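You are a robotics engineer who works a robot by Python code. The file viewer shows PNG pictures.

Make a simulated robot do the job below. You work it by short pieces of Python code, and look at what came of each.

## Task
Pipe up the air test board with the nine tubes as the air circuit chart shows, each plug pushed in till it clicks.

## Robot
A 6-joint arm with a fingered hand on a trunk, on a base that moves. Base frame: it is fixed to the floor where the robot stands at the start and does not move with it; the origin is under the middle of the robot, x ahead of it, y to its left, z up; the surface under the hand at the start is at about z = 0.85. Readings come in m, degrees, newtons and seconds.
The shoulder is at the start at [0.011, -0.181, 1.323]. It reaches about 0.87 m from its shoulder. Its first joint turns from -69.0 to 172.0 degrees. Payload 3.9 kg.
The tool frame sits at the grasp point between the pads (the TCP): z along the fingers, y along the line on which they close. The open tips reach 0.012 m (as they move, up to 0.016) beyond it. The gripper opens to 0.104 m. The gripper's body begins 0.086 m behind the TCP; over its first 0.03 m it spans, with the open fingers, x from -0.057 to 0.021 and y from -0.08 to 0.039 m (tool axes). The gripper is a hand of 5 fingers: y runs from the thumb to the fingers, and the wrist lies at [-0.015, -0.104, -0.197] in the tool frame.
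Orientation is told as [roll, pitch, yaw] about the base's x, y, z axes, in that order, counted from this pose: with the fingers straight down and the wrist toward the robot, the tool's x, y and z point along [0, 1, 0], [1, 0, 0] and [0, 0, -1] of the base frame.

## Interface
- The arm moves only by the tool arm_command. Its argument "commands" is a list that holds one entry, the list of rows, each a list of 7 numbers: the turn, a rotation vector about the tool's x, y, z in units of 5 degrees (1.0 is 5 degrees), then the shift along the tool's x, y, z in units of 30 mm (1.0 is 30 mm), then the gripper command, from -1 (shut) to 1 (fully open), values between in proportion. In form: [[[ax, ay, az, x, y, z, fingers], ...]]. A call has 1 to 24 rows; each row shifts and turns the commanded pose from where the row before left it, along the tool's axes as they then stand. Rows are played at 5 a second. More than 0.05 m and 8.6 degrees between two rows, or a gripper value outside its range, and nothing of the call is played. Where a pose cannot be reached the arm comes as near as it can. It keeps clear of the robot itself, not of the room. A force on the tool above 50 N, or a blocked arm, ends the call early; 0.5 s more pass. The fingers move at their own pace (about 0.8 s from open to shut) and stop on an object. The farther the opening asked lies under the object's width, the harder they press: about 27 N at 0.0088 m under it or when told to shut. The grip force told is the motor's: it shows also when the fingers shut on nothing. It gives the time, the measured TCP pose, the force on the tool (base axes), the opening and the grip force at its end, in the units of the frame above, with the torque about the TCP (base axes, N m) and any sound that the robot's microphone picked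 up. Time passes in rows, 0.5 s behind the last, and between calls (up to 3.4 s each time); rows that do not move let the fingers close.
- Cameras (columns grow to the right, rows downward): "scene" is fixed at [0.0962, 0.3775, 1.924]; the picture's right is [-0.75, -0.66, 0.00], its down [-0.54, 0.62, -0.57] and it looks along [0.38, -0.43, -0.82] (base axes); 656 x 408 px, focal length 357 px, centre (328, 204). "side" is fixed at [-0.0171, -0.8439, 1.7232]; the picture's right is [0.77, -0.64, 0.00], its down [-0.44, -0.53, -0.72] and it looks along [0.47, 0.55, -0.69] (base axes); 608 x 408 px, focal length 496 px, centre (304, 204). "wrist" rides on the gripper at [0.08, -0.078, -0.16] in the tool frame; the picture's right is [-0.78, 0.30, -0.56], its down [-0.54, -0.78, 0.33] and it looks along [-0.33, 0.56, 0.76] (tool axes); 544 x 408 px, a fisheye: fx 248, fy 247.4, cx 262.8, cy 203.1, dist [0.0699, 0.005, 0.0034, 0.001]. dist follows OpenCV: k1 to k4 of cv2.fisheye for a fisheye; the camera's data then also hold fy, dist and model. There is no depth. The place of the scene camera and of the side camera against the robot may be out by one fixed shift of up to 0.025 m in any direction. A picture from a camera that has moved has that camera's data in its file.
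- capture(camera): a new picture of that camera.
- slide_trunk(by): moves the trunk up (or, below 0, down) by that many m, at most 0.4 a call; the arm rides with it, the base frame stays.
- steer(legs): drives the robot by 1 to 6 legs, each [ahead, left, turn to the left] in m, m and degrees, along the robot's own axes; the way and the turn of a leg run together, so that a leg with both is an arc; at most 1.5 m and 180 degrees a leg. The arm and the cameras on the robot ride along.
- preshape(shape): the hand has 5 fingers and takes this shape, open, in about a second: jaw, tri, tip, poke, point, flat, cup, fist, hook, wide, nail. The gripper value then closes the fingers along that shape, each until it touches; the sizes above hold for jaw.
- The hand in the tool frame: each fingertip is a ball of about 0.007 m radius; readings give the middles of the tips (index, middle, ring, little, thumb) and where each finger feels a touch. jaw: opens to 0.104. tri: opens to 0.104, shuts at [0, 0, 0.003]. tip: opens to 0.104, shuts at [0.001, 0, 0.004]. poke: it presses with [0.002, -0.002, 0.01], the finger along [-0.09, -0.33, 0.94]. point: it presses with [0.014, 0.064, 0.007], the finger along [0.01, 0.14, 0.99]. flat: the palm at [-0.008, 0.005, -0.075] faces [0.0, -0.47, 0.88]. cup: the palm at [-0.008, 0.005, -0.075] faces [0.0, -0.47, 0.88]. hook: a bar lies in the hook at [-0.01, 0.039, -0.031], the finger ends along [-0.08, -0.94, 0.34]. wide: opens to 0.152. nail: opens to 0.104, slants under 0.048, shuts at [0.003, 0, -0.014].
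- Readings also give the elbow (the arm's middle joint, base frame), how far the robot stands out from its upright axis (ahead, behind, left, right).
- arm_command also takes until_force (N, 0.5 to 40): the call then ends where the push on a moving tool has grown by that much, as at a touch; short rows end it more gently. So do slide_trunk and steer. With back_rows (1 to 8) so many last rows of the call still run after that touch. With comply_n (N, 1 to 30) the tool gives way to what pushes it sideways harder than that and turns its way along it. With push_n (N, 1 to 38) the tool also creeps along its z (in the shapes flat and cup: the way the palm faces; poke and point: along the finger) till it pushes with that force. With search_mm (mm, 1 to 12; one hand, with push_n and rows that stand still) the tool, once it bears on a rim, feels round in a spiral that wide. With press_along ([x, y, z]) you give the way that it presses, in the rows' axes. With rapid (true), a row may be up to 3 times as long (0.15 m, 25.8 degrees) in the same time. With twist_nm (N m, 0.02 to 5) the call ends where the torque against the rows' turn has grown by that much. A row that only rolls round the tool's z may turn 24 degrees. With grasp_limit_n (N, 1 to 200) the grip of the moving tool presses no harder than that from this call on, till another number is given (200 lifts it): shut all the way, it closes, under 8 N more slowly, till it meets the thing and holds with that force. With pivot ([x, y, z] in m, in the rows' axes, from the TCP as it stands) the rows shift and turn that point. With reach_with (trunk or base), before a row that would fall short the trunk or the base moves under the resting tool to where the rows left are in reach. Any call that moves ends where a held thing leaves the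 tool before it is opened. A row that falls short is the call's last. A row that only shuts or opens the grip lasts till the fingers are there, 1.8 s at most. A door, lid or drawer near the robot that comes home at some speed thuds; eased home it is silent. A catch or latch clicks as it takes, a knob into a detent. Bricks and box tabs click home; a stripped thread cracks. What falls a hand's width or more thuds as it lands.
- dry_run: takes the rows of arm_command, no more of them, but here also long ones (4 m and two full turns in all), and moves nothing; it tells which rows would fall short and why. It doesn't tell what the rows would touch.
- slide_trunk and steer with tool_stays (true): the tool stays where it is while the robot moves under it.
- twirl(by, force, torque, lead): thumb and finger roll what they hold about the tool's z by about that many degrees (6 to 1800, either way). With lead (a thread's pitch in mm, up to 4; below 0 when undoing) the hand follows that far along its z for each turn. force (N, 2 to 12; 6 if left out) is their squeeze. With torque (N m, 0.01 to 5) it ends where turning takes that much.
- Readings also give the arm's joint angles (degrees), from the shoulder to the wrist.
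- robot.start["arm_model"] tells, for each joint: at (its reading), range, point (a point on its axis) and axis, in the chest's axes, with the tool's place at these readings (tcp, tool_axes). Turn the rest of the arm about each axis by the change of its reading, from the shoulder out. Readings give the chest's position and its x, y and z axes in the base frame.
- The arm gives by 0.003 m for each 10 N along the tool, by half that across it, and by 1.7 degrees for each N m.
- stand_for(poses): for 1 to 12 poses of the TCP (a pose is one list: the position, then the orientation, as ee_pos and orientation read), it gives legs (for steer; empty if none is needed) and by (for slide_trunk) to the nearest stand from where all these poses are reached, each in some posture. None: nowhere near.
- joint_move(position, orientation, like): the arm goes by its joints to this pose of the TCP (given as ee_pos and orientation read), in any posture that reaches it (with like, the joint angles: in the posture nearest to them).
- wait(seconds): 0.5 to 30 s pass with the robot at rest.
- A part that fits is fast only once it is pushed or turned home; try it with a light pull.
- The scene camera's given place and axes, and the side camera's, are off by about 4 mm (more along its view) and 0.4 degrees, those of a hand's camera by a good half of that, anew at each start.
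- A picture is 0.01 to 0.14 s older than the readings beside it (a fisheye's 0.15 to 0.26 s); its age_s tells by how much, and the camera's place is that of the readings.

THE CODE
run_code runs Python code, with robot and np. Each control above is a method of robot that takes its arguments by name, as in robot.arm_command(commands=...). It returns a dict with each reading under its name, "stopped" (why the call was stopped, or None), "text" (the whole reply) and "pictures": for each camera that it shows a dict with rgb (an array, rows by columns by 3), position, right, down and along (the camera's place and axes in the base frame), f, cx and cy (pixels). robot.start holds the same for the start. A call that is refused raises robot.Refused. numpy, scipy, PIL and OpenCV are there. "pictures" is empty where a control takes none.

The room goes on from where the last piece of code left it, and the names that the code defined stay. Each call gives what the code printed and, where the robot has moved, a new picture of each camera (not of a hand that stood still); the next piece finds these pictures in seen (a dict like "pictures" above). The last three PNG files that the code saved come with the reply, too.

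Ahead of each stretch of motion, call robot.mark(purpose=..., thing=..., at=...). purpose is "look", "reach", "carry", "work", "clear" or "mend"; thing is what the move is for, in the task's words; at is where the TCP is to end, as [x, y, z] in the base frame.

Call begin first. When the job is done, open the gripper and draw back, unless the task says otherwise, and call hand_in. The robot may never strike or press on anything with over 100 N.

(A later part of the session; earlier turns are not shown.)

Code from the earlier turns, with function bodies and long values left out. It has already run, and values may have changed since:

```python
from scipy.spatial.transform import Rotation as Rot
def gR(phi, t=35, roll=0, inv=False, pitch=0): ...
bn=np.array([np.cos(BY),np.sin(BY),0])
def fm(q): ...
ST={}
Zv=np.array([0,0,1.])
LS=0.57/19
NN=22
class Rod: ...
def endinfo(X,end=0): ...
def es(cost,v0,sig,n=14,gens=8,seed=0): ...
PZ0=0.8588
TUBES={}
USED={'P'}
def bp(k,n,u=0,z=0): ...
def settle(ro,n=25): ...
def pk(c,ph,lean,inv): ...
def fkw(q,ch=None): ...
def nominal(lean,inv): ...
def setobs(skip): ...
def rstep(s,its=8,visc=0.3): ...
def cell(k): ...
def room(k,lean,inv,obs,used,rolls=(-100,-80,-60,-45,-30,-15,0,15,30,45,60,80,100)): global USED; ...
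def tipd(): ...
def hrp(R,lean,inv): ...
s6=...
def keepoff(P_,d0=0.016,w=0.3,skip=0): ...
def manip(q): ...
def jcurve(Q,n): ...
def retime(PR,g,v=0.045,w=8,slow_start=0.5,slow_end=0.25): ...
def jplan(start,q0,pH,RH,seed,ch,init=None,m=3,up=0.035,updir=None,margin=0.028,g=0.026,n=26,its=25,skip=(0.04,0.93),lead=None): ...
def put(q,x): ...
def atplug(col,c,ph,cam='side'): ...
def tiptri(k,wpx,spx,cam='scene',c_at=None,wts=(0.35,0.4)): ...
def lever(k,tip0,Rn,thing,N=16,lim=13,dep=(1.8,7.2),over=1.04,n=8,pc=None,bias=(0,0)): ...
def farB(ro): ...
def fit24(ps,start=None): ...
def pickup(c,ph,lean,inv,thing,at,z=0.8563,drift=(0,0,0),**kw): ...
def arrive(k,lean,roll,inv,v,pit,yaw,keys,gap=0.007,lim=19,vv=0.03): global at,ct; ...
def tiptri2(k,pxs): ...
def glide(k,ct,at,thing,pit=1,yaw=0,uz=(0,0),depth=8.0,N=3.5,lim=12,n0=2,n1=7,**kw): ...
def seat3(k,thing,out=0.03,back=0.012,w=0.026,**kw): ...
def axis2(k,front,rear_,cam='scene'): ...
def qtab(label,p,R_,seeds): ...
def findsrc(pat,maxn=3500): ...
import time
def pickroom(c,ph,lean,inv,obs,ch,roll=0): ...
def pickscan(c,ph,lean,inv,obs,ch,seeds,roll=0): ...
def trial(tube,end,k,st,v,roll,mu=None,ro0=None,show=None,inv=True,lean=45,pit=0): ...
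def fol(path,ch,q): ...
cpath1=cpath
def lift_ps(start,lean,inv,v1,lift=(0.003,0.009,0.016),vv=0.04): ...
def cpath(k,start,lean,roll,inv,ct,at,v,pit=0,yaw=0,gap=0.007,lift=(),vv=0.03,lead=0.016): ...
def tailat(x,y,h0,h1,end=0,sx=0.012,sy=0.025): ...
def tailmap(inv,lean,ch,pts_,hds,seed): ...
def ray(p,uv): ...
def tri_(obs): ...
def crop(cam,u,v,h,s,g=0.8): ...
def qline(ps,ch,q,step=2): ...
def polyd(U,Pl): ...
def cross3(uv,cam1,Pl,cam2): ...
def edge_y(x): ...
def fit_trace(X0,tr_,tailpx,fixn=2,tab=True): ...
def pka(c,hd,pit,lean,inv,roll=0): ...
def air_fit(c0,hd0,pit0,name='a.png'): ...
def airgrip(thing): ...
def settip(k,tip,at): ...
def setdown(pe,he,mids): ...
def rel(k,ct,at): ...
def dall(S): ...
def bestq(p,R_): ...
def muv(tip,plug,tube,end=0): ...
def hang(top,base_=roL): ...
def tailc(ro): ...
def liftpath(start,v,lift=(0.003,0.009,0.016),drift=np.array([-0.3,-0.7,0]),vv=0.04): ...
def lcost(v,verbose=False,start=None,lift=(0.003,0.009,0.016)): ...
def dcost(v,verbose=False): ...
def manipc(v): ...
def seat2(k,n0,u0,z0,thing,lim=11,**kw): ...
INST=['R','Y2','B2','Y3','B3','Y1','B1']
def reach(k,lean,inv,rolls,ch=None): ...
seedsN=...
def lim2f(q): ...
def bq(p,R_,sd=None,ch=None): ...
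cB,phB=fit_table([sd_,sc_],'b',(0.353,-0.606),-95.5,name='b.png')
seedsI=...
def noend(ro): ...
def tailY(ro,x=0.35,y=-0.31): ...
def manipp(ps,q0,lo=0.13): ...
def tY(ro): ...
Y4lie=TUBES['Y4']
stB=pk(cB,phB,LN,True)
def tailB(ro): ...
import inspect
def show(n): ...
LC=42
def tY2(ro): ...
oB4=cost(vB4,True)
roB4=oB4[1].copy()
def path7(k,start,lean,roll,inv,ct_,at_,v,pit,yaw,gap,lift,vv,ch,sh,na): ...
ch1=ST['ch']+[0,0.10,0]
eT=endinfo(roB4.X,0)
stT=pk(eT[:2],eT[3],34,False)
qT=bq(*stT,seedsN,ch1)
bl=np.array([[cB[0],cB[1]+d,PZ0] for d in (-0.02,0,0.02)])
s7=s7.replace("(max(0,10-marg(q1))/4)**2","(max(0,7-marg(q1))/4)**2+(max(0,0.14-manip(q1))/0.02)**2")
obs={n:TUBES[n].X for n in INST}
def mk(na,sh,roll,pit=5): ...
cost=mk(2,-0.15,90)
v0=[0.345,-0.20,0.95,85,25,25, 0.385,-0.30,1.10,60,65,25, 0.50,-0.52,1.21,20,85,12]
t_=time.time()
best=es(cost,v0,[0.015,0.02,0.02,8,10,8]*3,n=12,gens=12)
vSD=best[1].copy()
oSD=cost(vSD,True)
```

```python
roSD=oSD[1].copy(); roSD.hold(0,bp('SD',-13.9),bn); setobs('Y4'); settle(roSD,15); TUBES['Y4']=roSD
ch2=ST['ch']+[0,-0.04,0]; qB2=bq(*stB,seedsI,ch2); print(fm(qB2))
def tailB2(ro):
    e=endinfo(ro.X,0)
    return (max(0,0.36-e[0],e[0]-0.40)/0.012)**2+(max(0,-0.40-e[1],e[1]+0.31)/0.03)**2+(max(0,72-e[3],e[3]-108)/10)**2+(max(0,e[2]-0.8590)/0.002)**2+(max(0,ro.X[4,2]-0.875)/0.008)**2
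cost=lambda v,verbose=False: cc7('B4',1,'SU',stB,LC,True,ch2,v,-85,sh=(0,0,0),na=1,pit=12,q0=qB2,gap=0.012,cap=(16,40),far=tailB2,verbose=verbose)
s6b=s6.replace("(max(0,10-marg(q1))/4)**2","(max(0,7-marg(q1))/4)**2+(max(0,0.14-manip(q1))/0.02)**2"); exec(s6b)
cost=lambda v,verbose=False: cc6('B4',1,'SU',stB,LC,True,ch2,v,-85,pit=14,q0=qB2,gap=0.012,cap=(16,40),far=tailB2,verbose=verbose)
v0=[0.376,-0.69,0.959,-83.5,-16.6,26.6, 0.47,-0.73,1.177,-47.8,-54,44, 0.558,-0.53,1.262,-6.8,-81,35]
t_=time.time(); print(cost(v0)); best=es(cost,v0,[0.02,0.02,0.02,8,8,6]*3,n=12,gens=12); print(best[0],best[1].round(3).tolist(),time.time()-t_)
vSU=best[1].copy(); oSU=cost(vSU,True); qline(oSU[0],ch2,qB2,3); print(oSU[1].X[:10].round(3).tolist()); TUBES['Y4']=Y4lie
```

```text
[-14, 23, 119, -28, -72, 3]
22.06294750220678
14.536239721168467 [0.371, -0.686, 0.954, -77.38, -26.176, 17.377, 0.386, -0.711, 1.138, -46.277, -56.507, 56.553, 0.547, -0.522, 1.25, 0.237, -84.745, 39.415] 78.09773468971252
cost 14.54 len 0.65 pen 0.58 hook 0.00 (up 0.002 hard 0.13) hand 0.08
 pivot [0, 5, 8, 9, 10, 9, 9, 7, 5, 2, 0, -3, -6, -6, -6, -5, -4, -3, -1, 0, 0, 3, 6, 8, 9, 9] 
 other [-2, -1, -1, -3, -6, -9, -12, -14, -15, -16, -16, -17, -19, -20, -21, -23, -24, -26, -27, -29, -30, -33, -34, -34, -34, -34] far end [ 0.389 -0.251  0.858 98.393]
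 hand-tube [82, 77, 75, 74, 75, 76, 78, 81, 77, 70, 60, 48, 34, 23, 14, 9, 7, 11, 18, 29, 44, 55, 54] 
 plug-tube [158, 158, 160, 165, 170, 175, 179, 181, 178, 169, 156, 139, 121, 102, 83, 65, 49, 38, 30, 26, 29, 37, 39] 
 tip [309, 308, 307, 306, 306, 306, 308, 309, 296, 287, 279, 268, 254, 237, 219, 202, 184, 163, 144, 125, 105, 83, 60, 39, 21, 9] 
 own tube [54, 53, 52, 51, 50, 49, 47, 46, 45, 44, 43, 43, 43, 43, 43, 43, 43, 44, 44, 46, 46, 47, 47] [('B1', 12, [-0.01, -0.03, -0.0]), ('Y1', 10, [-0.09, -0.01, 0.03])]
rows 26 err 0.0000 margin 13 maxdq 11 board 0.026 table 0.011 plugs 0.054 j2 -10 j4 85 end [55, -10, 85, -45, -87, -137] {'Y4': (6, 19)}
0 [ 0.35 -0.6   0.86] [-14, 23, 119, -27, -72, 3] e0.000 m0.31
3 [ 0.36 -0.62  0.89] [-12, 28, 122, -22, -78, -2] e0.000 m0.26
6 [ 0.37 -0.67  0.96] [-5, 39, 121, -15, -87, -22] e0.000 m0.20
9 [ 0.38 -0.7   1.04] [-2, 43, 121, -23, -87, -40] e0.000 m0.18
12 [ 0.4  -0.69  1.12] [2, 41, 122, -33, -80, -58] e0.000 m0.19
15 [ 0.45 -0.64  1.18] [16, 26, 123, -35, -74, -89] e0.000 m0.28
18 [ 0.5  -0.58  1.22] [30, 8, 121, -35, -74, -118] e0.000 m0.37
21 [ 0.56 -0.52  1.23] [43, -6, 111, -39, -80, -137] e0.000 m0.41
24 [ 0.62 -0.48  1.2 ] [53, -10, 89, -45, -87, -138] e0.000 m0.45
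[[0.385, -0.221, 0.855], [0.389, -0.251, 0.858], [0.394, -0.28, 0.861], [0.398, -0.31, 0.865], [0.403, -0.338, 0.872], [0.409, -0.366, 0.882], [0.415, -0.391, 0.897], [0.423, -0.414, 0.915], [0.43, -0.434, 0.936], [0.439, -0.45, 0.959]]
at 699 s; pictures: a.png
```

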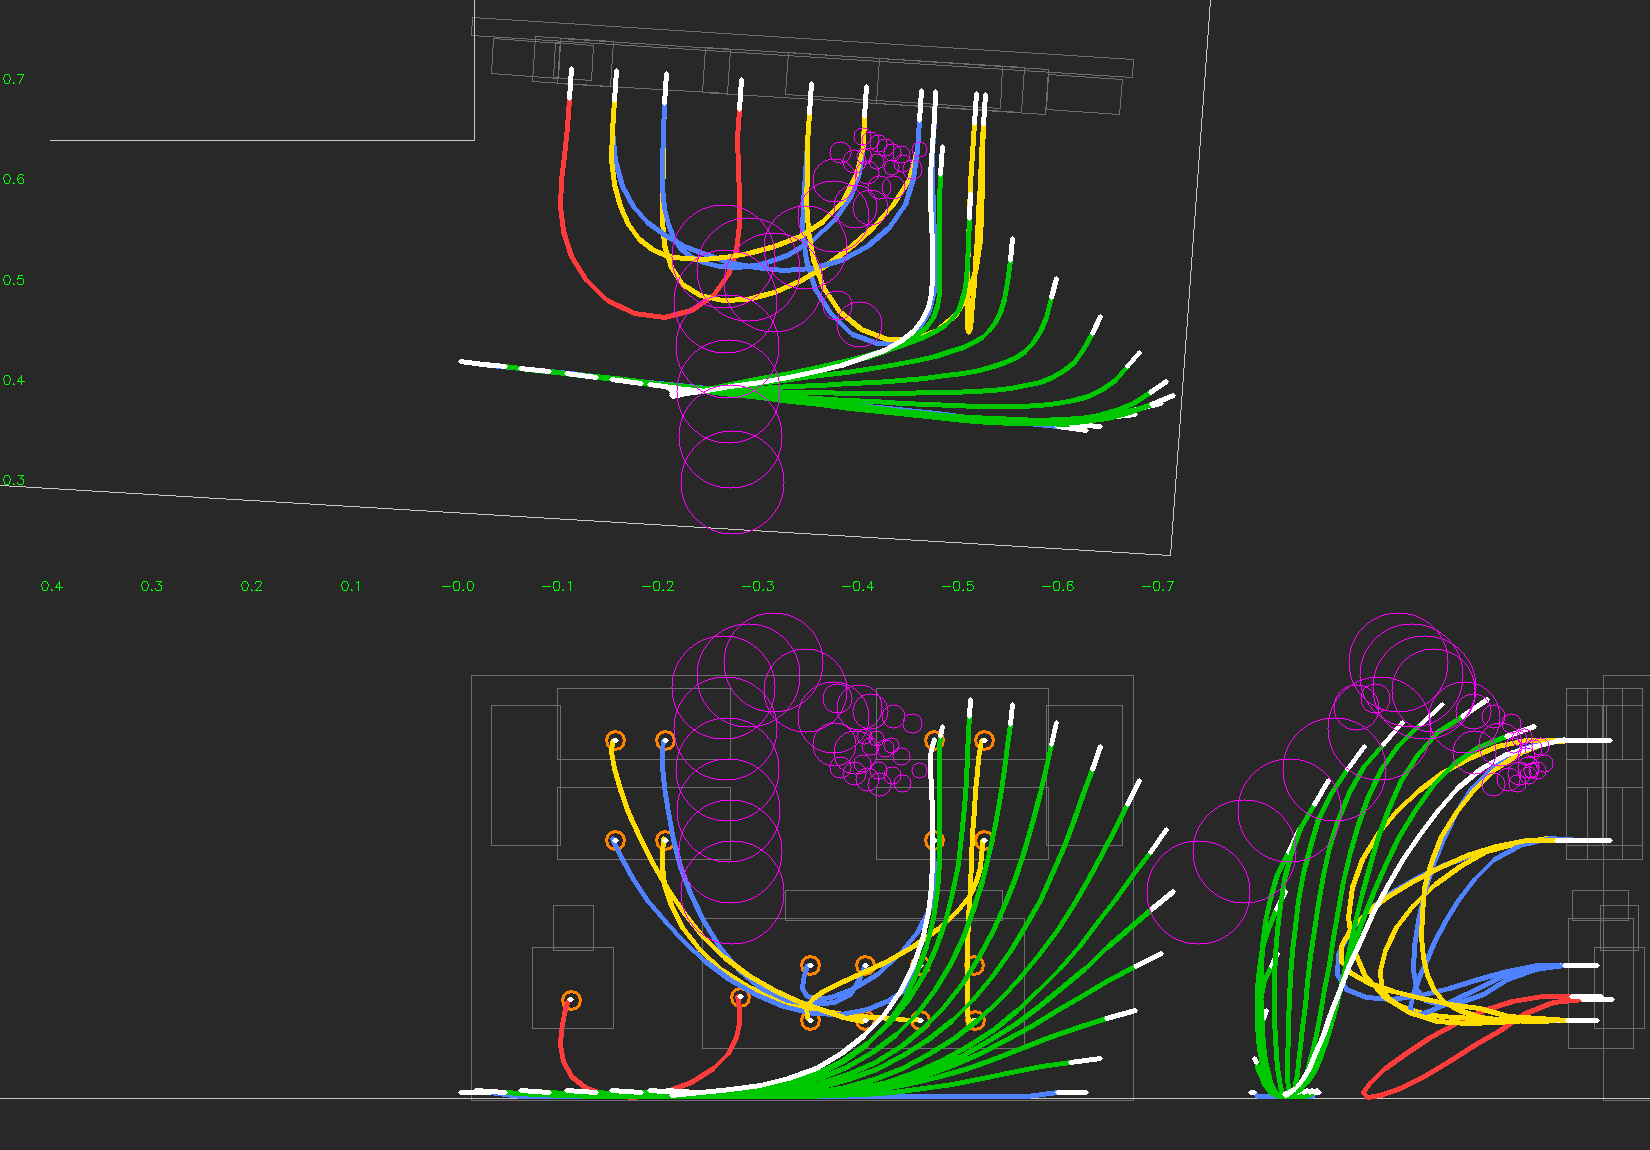

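```python
TUBES['Y4']=roSD
roSU=oSU[1].copy(); roSU.hold(1,bp('SU',-13.9),bn); setobs('B4'); settle(roSU,15); eB=endinfo(roSU.X,0); print(eB.round(3))
U0=set(USED); USED.update(['B4','SD','SU'])
ch3=ST['ch']+[0,0.0,0]; stT2=pk(eB[:2],eB[3],34,False); qT2=bq(*stT2,seedsN,ch3); print(fm(qT2))
obs={n:TUBES[n].X for n in INST+['Y4']}; room('A4',30,False,obs,[],rolls=(50,60,70,80,90,100,110)); reach('A4',30,False,(60,70,80,90,100),ch3)
cost=lambda v,verbose=False: cc6('B4',0,'A4',stT2,30,False,ch3,v,80,pit=0,q0=qT2,gap=0.012,cap=(16,40),ro0=roSU,tw=0.05,verbose=verbose)
v0=[0.36,-0.33,0.90,80,20,-10, 0.36,-0.60,0.93,35,60,-5, 0.54,-0.60,0.97,10,80,0]
t_=time.time(); print(cost(v0)); best=es(cost,v0,[0.02,0.025,0.02,10,10,8]*3,n=12,gens=11); print(best[0],best[1].round(3).tolist(),time.time()-t_)
vA4=best[1].copy(); oA4=cost(vA4,True); 
if not np.isscalar(oA4): qline(oA4[0],ch3,qT2,3)
TUBES['Y4']=Y4lie; USED.clear(); USED.update(U0)
```

```text
[  0.393  -0.251   0.859 105.821]
[-2, 17, 126, 50, -81, 13]
A4 nrm 30 50:b16 p33 Y4 -3 | 60:b17 p31 Y1 17 | 70:b17 p27 Y4 32 | 80:b21 p22 Y4 27 | 90:b21 p18 Y4 23 | 100:b21 p15 Y4 18 | 110:b21 p10 Y4 12
A4 nrm 60: [54, 30, 60, 42, -94, 106] m0.23 | 70: [56, 32, 53, 52, -92, 106] m0.18 | 80: [60, 33, 42, 61, -91, 102] m0.12 | 90: -- | 100: --
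81.08294191628954
14.738442008922954 [0.369, -0.326, 0.889, 79.676, 14.877, -19.142, 0.405, -0.563, 0.934, 31.795, 74.239, -16.945, 0.575, -0.572, 0.926, -7.837, 77.886, -3.088] 74.22291111946106
cost 14.74 len 0.56 pen 0.90 hook 0.37 (up 0.030 hard 0.24) hand 1.99
 pivot [-18, -15, -12, -9, -5, -2, 1, 3, 4, -1, -4, -7, -9, -11, -12, -12, -10, -5, 1, 7, 12, 12, 11, 9, 7, 3, 0, -1] 
 other [-3, -2, 0, -1, -3, -6, -10, -12, -12, -11, -11, -11, -10, -8, -5, -2, 2, 6, 8, 7, 3, -2, -6, -11, -16, -22, -25, -26] far end [ 0.659 -0.484  1.21  -3.674]
 twist [-2, -1, 0, 5, 11, 16, 21, 25, 33, 48, 58, 67, 77, 89, 103, 120, 142, 168, 195, 220, 237, 245, 247, 246, 241, 235, 230, 227]
 hand-tube [45, 45, 40, 35, 28, 16, 11, 7, 12, 23, 5, -7, 15, 35, 38, 39, 45, 51, 56, 57, 46, 36, 26, 23, 17] 
 plug-tube [73, 80, 87, 94, 103, 93, 85, 78, 72, 68, 67, 68, 73, 61, 46, 36, 33, 35, 36, 36, 32, 26, 32, 41, 44] 
 tip [220, 222, 225, 228, 238, 241, 260, 261, 258, 255, 251, 244, 238, 232, 224, 215, 203, 189, 172, 152, 128, 100, 73, 49, 31, 31, 20, 10] 
 own tube [17, 18, 19, 18, 17, 17, 17, 16, 15, 15, 12, -11, -28, -29, -18, 8, 28, 31, 31, 29, 28, 26, 24, 22, 21] [('Y4', 6, [-0.01, -0.06, -0.01])]
rows 28 err 0.0000 margin 4 maxdq 8 board 0.039 table 0.013 plugs 0.028 j2 16 j4 55 end [52, 36, 55, 66, -92, 108] {'B1': (7, 10), 'Y4': (-6, 14), 'Y1': (4, 14)}
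0 [ 0.39 -0.25  0.86] [-2, 17, 126, 50, -81, 13] e0.000 m0.29
3 [ 0.39 -0.26  0.88] [-1, 17, 130, 45, -86, 19] e0.000 m0.26
6 [ 0.38 -0.32  0.89] [2, 17, 133, 31, -101, 35] e0.000 m0.21
9 [ 0.38 -0.38  0.9 ] [7, 30, 128, 40, -109, 58] e0.000 m0.19
12 [ 0.39 -0.44  0.91] [10, 47, 117, 62, -107, 77] e0.000 m0.20
15 [ 0.4  -0.5   0.92] [17, 53, 99, 77, -108, 85] e0.000 m0.22
18 [ 0.43 -0.55  0.93] [28, 52, 77, 79, -111, 91] e0.000 m0.21
21 [ 0.51 -0.57  0.93] [37, 48, 64, 76, -101, 100] e0.000 m0.19
24 [ 0.59 -0.55  0.95] [42, 42, 62, 72, -89, 111] e0.000 m0.21
27 [ 0.63 -0.52  0.98] [52, 36, 55, 66, -92, 108] e0.000 m0.18
at 699 s; pictures: a.png
```

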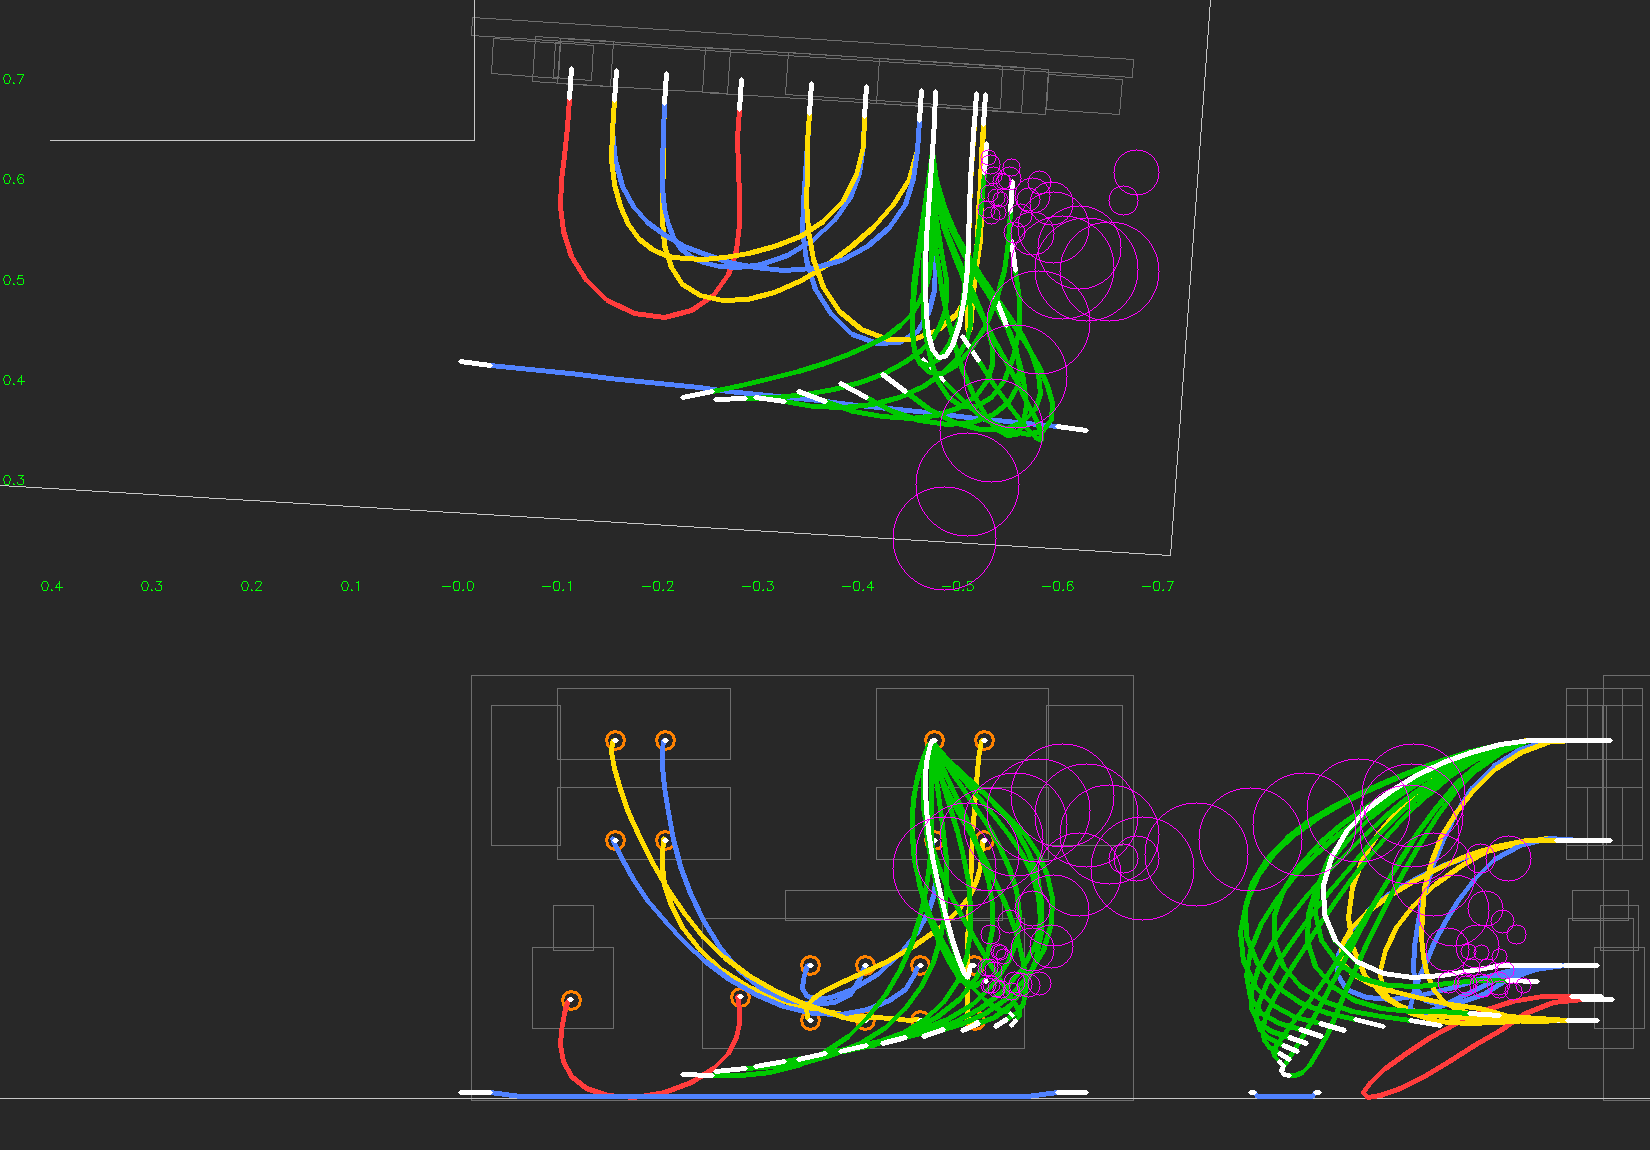

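```python
obs={n:TUBES[n].X for n in INST}; obs['Y4']=roSD.X
for le in (24,30,38): room('SU',le,False,obs,['SD','B4','A4'],rolls=(-110,-95,-80,-65,-50,-30,0,20,30,40,50,60,70))
for dy in (-0.05,0.0,0.10): print(dy); reach('SU',30,False,(-100,-80,-60,-40,-20,0,20,40,50,60),ST['ch']+[0,dy,0])
obs={n:TUBES[n].X for n in INST}; obs['Y4']=roB4.X
room('A4',42,True,obs,['B4'],rolls=(-10,0,10,20,30,40,50,60)); 
for dy in (0,-0.06): reach('A4',42,True,(0,10,20,30,40,50,60),ST['ch']+[0,dy,0])
obs={n:TUBES[n].X for n in INST}; obs['Y4']=roSD.X
room('A4',42,True,obs,['B4','SD'],rolls=(-10,0,10,20,30,40,50,60,70,80)); 
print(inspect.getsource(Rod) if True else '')
```

```text
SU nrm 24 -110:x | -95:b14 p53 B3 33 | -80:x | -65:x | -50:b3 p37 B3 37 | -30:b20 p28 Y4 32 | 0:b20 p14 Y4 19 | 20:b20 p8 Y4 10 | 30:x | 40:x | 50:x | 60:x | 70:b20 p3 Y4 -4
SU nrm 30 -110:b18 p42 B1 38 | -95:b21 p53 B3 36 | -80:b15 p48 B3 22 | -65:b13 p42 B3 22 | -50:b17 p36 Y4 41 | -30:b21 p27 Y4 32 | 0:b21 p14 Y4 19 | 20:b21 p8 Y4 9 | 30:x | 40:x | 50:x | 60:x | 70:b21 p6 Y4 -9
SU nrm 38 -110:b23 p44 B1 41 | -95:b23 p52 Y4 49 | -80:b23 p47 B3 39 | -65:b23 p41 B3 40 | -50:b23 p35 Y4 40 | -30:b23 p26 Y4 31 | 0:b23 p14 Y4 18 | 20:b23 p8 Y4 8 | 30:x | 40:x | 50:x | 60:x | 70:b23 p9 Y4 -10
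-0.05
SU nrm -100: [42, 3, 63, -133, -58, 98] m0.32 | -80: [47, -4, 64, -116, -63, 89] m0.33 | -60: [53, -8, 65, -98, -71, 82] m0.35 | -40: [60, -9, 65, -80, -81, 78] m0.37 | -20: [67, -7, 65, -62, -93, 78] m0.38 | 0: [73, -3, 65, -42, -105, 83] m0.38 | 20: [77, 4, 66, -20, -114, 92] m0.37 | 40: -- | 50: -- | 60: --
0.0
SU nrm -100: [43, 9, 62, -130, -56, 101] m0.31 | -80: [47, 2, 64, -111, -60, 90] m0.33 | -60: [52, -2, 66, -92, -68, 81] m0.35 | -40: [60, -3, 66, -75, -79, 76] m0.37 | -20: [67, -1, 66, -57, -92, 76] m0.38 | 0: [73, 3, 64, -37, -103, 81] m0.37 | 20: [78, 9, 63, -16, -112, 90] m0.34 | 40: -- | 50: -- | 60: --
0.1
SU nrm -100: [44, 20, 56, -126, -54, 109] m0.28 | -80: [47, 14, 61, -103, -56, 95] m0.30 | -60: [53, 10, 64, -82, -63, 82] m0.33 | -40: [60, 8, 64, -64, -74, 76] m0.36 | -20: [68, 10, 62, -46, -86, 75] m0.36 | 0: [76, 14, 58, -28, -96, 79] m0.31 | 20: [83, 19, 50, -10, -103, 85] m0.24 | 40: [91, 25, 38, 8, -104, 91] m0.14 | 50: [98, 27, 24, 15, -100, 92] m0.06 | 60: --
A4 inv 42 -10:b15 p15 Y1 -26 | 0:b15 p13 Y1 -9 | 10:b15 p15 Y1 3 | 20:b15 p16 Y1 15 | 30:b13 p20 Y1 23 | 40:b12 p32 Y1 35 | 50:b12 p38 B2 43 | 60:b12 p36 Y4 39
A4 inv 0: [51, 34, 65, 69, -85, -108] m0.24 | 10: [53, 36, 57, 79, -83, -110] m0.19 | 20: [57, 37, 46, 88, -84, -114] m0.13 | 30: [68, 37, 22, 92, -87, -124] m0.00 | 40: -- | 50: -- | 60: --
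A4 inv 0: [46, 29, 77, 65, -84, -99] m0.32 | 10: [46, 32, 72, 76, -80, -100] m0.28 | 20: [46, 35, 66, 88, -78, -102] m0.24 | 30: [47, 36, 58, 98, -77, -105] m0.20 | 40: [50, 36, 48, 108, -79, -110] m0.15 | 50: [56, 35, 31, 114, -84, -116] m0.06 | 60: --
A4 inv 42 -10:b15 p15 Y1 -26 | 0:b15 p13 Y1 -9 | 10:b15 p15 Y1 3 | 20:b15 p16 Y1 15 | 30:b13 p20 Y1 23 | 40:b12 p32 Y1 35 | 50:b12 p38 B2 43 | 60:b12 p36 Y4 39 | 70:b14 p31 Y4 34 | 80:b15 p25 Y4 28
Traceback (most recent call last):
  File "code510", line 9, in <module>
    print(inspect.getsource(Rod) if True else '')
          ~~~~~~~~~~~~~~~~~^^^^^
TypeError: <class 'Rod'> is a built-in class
at 699 s; pictures: none, as the robot has not moved
```

```python
obs={n:TUBES[n].X for n in INST}
for le in (30,38): room('SD',le,False,obs,['B4','A4'],rolls=(-110,-100,-90,-80,-70,-60,-50))
for dy in (0.06,0.10,0.14): print(dy); reach('SD',30,False,(-100,-90,-80,-70,-60),ST['ch']+[0,dy,0])
ch1=ST['ch']+[0,0.11,0]; qT=bq(*stT,seedsN,ch1)
cost=lambda v,verbose=False: cc6('Y4',0,'SD',stT,30,False,ch1,v,-80,pit=5,q0=qT,gap=0.012,cap=(16,42),ro0=roB4,tw=0.05,verbose=verbose)
v0=[0.345,-0.22,0.94,88,-10,32, 0.39,-0.42,1.15,50,-45,45, 0.50,-0.53,1.24,10,-75,20]
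t_=time.time(); print(cost(v0)); best=es(cost,v0,[0.015,0.02,0.02,8,10,8]*3,n=12,gens=12); print(best[0],best[1].round(3).tolist(),time.time()-t_)
vSDl=best[1].copy(); oSDl=cost(vSDl,True)
if not np.isscalar(oSDl): qline(oSDl[0],ch1,qT,3)
```

```text
SD nrm 30 -110:b18 p21 B1 7 | -100:b21 p31 B1 27 | -90:b21 p43 B1 41 | -80:b21 p55 B1 56 | -70:b21 p64 B1 67 | -60:b21 p72 B3 73 | -50:b21 p78 B1 83
SD nrm 38 -110:b23 p30 B1 0 | -100:b23 p36 B1 21 | -90:b23 p46 B1 41 | -80:b23 p56 B1 54 | -70:b23 p64 B1 66 | -60:b23 p72 B1 75 | -50:b23 p77 B1 82
0.06
SD nrm -100: [44, 21, 56, -125, -54, 110] m0.28 | -90: [45, 18, 59, -113, -54, 102] m0.29 | -80: [47, 15, 61, -102, -55, 95] m0.30 | -70: [49, 13, 63, -91, -58, 88] m0.31 | -60: [53, 11, 64, -81, -62, 82] m0.33
0.1
SD nrm -100: [46, 25, 51, -125, -54, 115] m0.26 | -90: [46, 22, 55, -113, -53, 107] m0.27 | -80: [48, 20, 58, -101, -53, 98] m0.28 | -70: [50, 17, 60, -89, -56, 90] m0.29 | -60: [53, 15, 61, -78, -60, 84] m0.31
0.14
SD nrm -100: [48, 29, 45, -127, -53, 122] m0.23 | -90: [48, 26, 50, -114, -51, 112] m0.25 | -80: [49, 24, 53, -100, -51, 103] m0.26 | -70: [52, 21, 56, -88, -53, 94] m0.27 | -60: [55, 20, 57, -76, -57, 86] m0.29
82.43997428349454
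80.301160622635 [0.369, -0.215, 0.951, 95.95, -17.195, 30.614, 0.397, -0.38, 1.12, 48.099, -34.757, 46.038, 0.523, -0.601, 1.207, 11.276, -80.525, 24.211] 9.690607786178589
at 699 s; pictures: none, as the robot has not moved
```

```python
def decode(R_,lean,inv):
    a=R_@nominal(lean,inv)[1]; hd=np.degrees(np.arctan2(a[1],a[0])); pit=np.degrees(np.arcsin(a[2])); R1=gR(hd,lean,0,inv,pitch=pit); rv=Rot.from_matrix(R_@R1.T).as_rotvec(); return hd,np.degrees(rv@a),pit
qE=put(qT,np.array([48,20,58,-101,-53,98.]))
for s in np.linspace(0,1,9):
    q=qT+(qE-qT)*s; p,R_=fkw(q,ch1); print(fm(q),p.round(3),np.round(decode(R_,30,False)),'m%.2f'%manip(q))
ps=cpath('SD',stT,30,-80,False,*nominal(30,False),v0,5,0,0.012,(0.003,0.009,0.016),0.03); qline(ps,ch1,qT,2)
```

```text
[-18, 16, 139, 35, -71, 26] [ 0.341 -0.155  0.859] [90.  0.  4.] m0.22
[-10, 17, 129, 18, -69, 35] [ 0.412 -0.236  0.848] [73. -3. -5.] m0.28
[-2, 17, 118, 1, -66, 44] [ 0.47  -0.317  0.861] [ 57. -10. -12.] m0.34
[6, 18, 108, -16, -64, 53] [ 0.515 -0.39   0.896] [ 40. -21. -16.] m0.40
[15, 18, 98, -33, -62, 62] [ 0.549 -0.45   0.949] [ 25. -33. -16.] m0.39
[23, 19, 88, -50, -60, 71] [ 0.575 -0.493  1.013] [ 13. -46. -13.] m0.36
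[31, 19, 78, -67, -57, 80] [ 0.598 -0.518  1.084] [  4. -58.  -8.] m0.33
[40, 20, 68, -84, -55, 89] [ 0.621 -0.527  1.154] [ -2. -70.  -4.] m0.31
[48, 20, 58, -101, -53, 98] [ 0.647 -0.522  1.218] [ -4. -81.   0.] m0.28
0 [ 0.34 -0.15  0.86] [-18, 16, 139, 35, -71, 27] e0.000 m0.21
2 [ 0.34 -0.15  0.88] [-18, 18, 141, 35, -73, 29] e0.000 m0.20
4 [ 0.34 -0.19  0.91] [-31, 49, 140, 43, -34, 51] e0.000 m0.14
6 [ 0.35 -0.23  0.95] [-43, 61, 126, -18, 2, 120] e0.024 m0.01
8 [ 0.36 -0.27  0.99] [-42, 52, 125, -20, 3, 119] e0.094 m0.03
10 [ 0.36 -0.31  1.03] [-40, 43, 129, -26, -2, 119] e0.141 m0.04
12 [ 0.37 -0.35  1.07] [-30, 36, 139, -31, -26, 119] e0.119 m0.01
14 [ 0.39 -0.39  1.11] [-52, 95, 129, -68, -80, 172] e0.138 m0.06
16 [ 0.41 -0.42  1.15] [-45, 94, 130, -59, -87, 172] e0.102 m0.07
18 [ 0.43 -0.46  1.18] [-37, 94, 128, -48, -92, 172] e0.060 m0.09
20 [ 0.45 -0.48  1.2 ] [-16, 71, 122, -48, -78, 143] e0.007 m0.03
22 [ 0.48 -0.5   1.22] [7, 46, 112, -59, -65, 115] e0.000 m0.24
24 [ 0.52 -0.52  1.23] [21, 35, 97, -73, -59, 104] e0.000 m0.35
26 [ 0.57 -0.53  1.22] [33, 27, 80, -88, -56, 101] e0.000 m0.33
28 [ 0.62 -0.53  1.21] [42, 22, 64, -99, -56, 102] e0.000 m0.30
at 699 s; pictures: none, as the robot has not moved
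```

```python
v0=[0.36,-0.22,0.93,80,-8,12, 0.40,-0.40,1.12,40,-55,15, 0.52,-0.54,1.23,5,-78,12]
t_=time.time(); print(cost(v0)); best=es(cost,v0,[0.015,0.02,0.02,8,10,8]*3,n=12,gens=13); print(best[0],best[1].round(3).tolist(),time.time()-t_)
vSDl=best[1].copy(); oSDl=cost(vSDl,True)
if not np.isscalar(oSDl): qline(oSDl[0],ch1,qT,3)
```

```text
80.6083173562423
18.439905371986818 [0.393, -0.225, 0.909, 56.068, -7.831, 19.866, 0.423, -0.394, 1.046, 33.054, -63.768, 18.896, 0.536, -0.553, 1.222, 11.325, -80.079, -1.243] 50.53267240524292
cost 18.44 len 0.66 pen 3.86 hook 0.00 (up 0.000 hard 0.00) hand 0.00
 pivot [1, 6, 9, 9, 10, 11, 11, 12, 12, 12, 11, 9, 7, 4, 3, 5, 7, 8, 7, 6, 6, 6, 5, 5, 4, 4, 5, 5, 5] 
 other [0, -1, -2, -1, 0, 1, 3, 5, 7, 11, 13, 16, 19, 20, 20, 22, 24, 28, 29, 30, 31, 32, 34, 35, 36, 33, 28, 25, 23] far end [ 0.657 -0.524  0.93  -3.672]
 twist [0, -1, -2, -4, -8, -14, -21, -30, -40, -52, -67, -84, -102, -123, -145, -165, -184, -203, -219, -232, -244, -254, -264, -272, -280, -283, -281, -278, -278]
 hand-tube [90, 88, 83, 84, 80, 74, 67, 64, 70, 78, 74, 74, 74, 70, 70, 65, 61, 59, 63, 54, 46, 40, 38, 39, 43, 46] 
 plug-tube [112, 103, 94, 87, 85, 85, 73, 56, 48, 49, 61, 59, 58, 60, 57, 54, 53, 58, 68, 81, 90, 99, 101, 92, 88, 86] 
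 tip [264, 267, 270, 265, 259, 254, 249, 245, 242, 235, 226, 220, 217, 208, 201, 197, 193, 178, 159, 142, 128, 119, 114, 108, 93, 66, 40, 21, 9] 
 own tube [25, 25, 26, 26, 27, 28, 28, 29, 29, 30, 30, 30, 31, 31, 32, 32, 32, 32, 32, 32, 32, 32, 31, 30, 29, 29] []
rows 29 err 0.0000 margin 3 maxdq 17 board 0.041 table 0.013 plugs 0.056 j2 16 j4 60 end [45, 21, 60, -101, -56, 104] {}
0 [ 0.34 -0.15  0.86] [-18, 16, 139, 35, -71, 27] e0.000 m0.21
3 [ 0.35 -0.16  0.88] [-20, 20, 141, 33, -67, 34] e0.000 m0.20
6 [ 0.38 -0.21  0.91] [-26, 21, 140, 15, -48, 53] e0.000 m0.20
9 [ 0.4  -0.26  0.94] [-27, 16, 136, -15, -36, 75] e0.000 m0.15
12 [ 0.41 -0.32  0.99] [-27, 24, 127, -59, -36, 118] e0.000 m0.14
15 [ 0.43 -0.38  1.04] [-21, 33, 120, -74, -50, 127] e0.000 m0.24
18 [ 0.46 -0.44  1.1 ] [-11, 40, 114, -72, -57, 120] e0.000 m0.28
21 [ 0.49 -0.49  1.15] [2, 43, 107, -67, -56, 106] e0.000 m0.29
24 [ 0.54 -0.54  1.21] [22, 37, 92, -72, -50, 92] e0.000 m0.30
27 [ 0.62 -0.53  1.21] [42, 22, 65, -98, -55, 102] e0.000 m0.30
at 699 s; pictures: a.png
```

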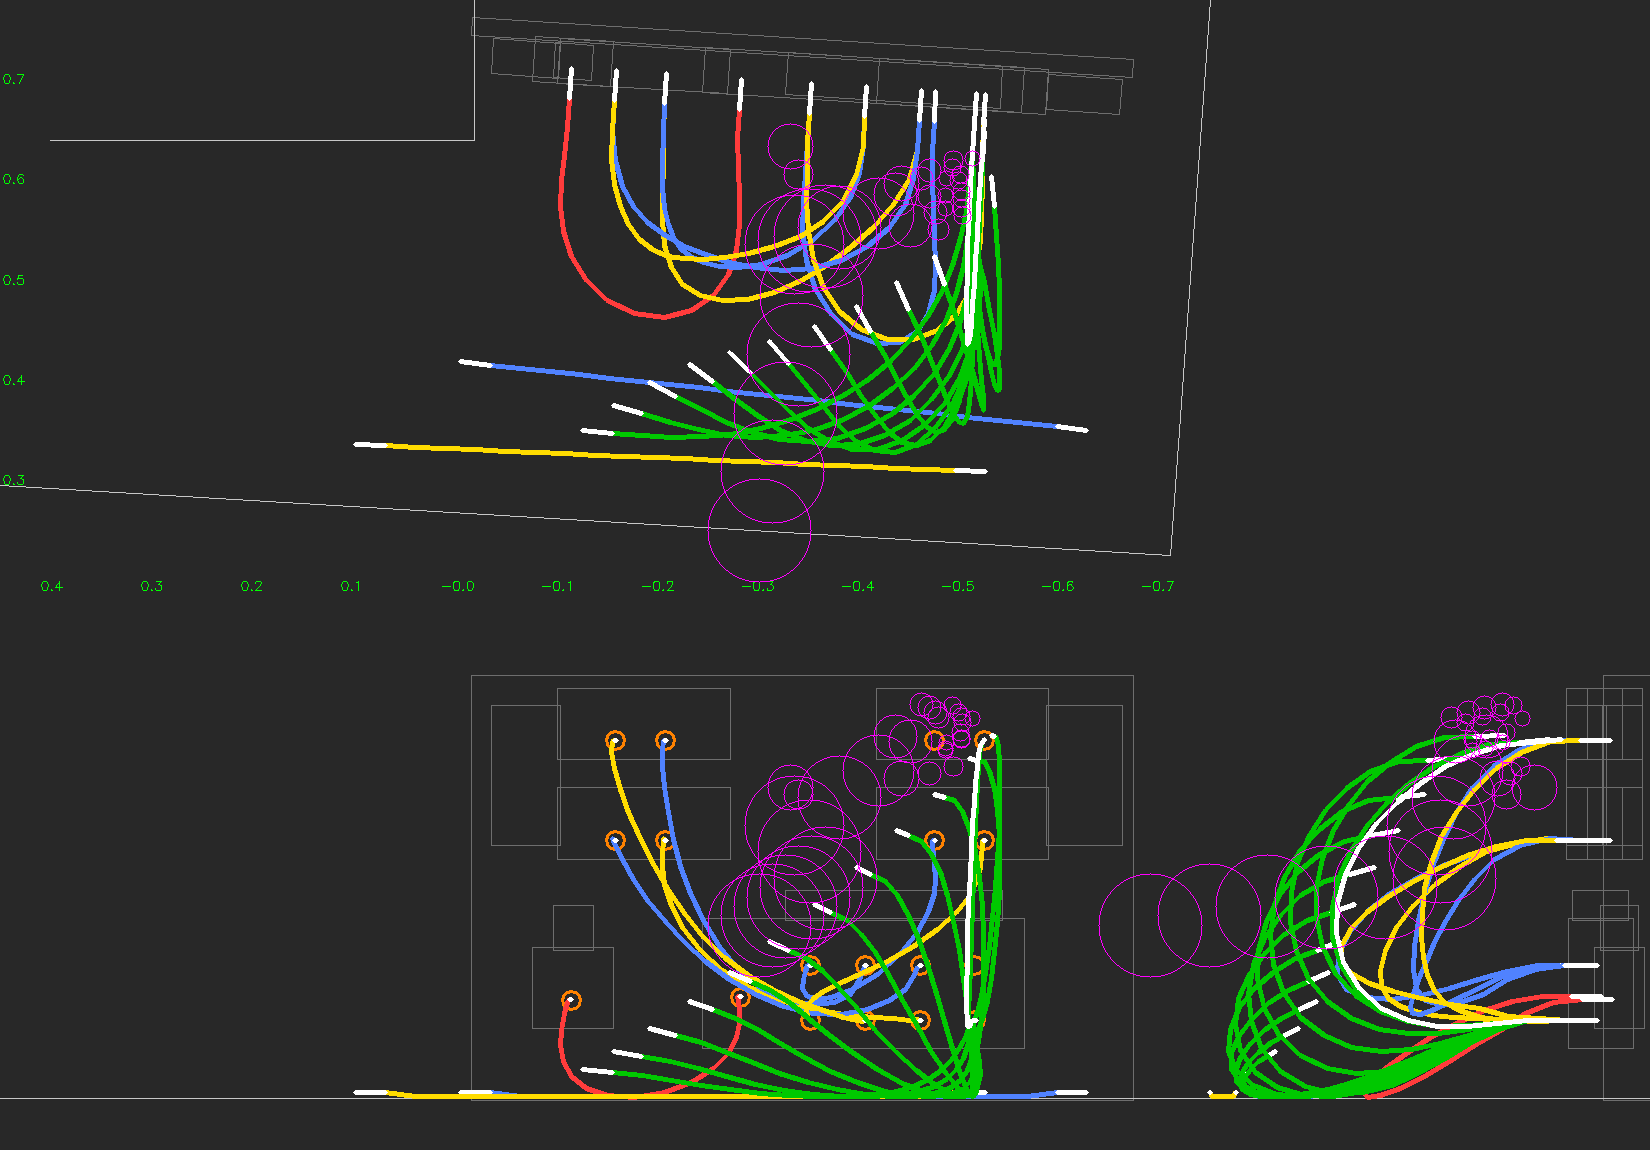

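```python
sr=cell('code269'); sr=sr[sr.find('def rstep'):sr.find('Rod.step=rstep')]
sr=sr.replace("g[:,2]+=s.w\n","g[:,2]+=s.w\n        if getattr(s,'tw',None): g+=twgrad(s,X)\n")
exec(sr); Rod.step=rstep
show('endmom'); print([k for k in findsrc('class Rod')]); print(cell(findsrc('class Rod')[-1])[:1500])
def tang(X,end,ry):
    Y=X if end==1 else X[::-1]; T=np.diff(Y,axis=0); T/=np.linalg.norm(T,axis=1)[:,None]; u=Zv-T[0]*(Zv@T[0])
    for a_,b_ in zip(T[:-1],T[1:]): u=u-(a_+b_)*(u@b_)/(1+a_@b_)
    return np.arctan2(np.cross(u,ry)@T[-1],u@ry)
def dth(X,end):
    Y=X if end==1 else X[::-1]; E=np.diff(Y,axis=0); l=np.linalg.norm(E,axis=1); T=E/l[:,None]; kb=2*np.cross(T[:-1],T[1:])/(1+(T[:-1]*T[1:]).sum(1))[:,None]
    g=np.zeros_like(Y); a=kb/(2*l[:-1,None]); b=kb/(2*l[1:,None]); g[:-2]-=a; g[2:]+=b; g[1:-1]+=a-b
    return g if end==1 else g[::-1]
X=roSU.X.copy(); ry=np.cross(X[0]-X[1],Zv); ry/=np.linalg.norm(ry); G_=dth(X,0)
for i in (6,12,15):
    num=[]
    for j in range(3):
        X2=X.copy(); X2[i,j]+=1e-6; num.append((tang(X2,0,ry)-tang(X,0,ry))/1e-6)
    print(np.round(num,3),G_[i].round(3))
```

```text
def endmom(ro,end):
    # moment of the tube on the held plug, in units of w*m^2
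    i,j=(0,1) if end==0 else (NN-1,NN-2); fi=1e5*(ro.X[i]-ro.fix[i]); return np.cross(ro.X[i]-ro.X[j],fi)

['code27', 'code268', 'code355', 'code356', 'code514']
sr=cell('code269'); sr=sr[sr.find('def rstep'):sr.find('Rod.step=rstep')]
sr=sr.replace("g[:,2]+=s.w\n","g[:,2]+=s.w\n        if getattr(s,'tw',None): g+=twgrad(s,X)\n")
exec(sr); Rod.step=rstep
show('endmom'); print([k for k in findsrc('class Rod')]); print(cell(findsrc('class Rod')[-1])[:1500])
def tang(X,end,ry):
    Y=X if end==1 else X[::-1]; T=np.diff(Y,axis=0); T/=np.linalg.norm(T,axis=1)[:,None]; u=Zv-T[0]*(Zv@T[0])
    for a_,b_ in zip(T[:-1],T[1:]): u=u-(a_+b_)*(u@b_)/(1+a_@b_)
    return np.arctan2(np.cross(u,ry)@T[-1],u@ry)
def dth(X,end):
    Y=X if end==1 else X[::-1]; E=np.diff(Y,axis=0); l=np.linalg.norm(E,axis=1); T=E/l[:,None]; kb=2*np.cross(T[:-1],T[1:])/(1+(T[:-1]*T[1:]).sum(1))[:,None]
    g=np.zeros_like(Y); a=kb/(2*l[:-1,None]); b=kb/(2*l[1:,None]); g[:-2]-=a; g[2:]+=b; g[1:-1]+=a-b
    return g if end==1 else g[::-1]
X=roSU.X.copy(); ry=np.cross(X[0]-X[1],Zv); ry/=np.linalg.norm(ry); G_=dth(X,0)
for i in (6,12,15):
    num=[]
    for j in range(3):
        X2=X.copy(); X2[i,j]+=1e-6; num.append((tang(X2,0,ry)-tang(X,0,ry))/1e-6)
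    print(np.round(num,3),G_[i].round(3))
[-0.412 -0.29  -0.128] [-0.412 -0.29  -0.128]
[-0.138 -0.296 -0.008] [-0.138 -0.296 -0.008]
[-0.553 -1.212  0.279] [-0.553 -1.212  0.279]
at 699 s; pictures: none, as the robot has not moved
```

```python
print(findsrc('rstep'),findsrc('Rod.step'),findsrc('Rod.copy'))
c=cell('code27'); print(c[c.find('class Rod'):][:2200])
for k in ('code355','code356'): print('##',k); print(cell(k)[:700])
t=TUBES['Y1']; print({k:(np.shape(v) if hasattr(v,'shape') else v) for k,v in t.__dict__.items() if k not in ('mem','cf')}, t.w, LS, NN)
```

```text
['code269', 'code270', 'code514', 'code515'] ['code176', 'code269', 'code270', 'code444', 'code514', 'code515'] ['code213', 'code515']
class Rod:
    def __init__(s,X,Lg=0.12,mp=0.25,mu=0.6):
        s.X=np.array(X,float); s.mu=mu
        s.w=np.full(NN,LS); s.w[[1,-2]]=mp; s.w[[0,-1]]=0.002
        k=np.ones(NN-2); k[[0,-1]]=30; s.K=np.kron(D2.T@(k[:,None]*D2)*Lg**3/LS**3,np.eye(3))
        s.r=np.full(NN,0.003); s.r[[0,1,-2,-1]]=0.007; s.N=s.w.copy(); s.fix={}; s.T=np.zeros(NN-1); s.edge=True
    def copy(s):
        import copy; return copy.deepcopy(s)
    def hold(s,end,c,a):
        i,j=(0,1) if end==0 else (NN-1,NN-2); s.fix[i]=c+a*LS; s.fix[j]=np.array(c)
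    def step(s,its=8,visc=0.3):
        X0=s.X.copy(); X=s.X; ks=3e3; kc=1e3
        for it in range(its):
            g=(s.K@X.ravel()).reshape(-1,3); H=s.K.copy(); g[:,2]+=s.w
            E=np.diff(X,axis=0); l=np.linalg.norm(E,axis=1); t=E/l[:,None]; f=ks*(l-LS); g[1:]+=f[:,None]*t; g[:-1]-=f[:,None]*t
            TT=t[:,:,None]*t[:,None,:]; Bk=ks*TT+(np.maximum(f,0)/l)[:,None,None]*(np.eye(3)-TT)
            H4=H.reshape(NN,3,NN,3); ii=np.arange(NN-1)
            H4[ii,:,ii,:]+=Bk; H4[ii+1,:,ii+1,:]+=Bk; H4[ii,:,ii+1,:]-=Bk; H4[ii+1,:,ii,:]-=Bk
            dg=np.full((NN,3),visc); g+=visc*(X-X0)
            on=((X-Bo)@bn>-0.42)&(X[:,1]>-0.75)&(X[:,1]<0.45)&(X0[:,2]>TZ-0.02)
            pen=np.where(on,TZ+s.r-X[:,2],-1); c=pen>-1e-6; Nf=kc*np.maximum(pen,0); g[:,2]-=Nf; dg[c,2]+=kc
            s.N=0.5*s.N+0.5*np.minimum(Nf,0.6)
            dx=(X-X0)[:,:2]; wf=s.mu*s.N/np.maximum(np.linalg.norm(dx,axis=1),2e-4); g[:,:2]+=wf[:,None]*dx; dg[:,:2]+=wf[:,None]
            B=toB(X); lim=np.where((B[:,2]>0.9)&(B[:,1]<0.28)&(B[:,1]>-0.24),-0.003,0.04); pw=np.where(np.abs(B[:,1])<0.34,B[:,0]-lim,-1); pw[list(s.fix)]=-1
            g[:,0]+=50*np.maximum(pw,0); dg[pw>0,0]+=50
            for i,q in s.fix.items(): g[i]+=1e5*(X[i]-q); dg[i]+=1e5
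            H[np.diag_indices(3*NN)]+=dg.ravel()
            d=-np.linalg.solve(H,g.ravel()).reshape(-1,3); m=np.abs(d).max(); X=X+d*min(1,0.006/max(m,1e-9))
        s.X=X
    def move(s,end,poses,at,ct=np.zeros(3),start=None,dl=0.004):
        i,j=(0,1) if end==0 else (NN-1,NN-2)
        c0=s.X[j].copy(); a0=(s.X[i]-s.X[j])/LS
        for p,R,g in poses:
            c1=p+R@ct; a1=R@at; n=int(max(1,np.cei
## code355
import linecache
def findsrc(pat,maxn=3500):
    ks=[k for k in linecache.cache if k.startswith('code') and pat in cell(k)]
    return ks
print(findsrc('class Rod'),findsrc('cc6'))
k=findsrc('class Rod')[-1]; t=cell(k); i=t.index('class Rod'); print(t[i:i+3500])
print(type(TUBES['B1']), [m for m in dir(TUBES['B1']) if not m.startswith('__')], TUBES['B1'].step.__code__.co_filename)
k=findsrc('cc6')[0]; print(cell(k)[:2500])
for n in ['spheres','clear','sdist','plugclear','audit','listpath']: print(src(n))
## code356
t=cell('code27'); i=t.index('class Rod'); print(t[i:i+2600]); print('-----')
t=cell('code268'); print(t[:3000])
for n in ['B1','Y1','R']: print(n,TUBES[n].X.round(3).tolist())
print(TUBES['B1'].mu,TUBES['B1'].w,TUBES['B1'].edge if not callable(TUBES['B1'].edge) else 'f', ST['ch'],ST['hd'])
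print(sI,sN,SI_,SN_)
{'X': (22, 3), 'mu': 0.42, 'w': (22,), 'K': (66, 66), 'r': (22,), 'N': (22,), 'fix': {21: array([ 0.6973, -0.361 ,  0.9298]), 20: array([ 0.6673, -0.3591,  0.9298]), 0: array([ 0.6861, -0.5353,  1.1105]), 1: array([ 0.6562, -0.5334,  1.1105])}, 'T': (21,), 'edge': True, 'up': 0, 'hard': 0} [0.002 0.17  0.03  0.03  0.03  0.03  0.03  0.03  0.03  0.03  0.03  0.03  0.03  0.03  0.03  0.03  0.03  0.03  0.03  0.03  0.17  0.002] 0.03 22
at 699 s; pictures: none, as the robot has not moved
```

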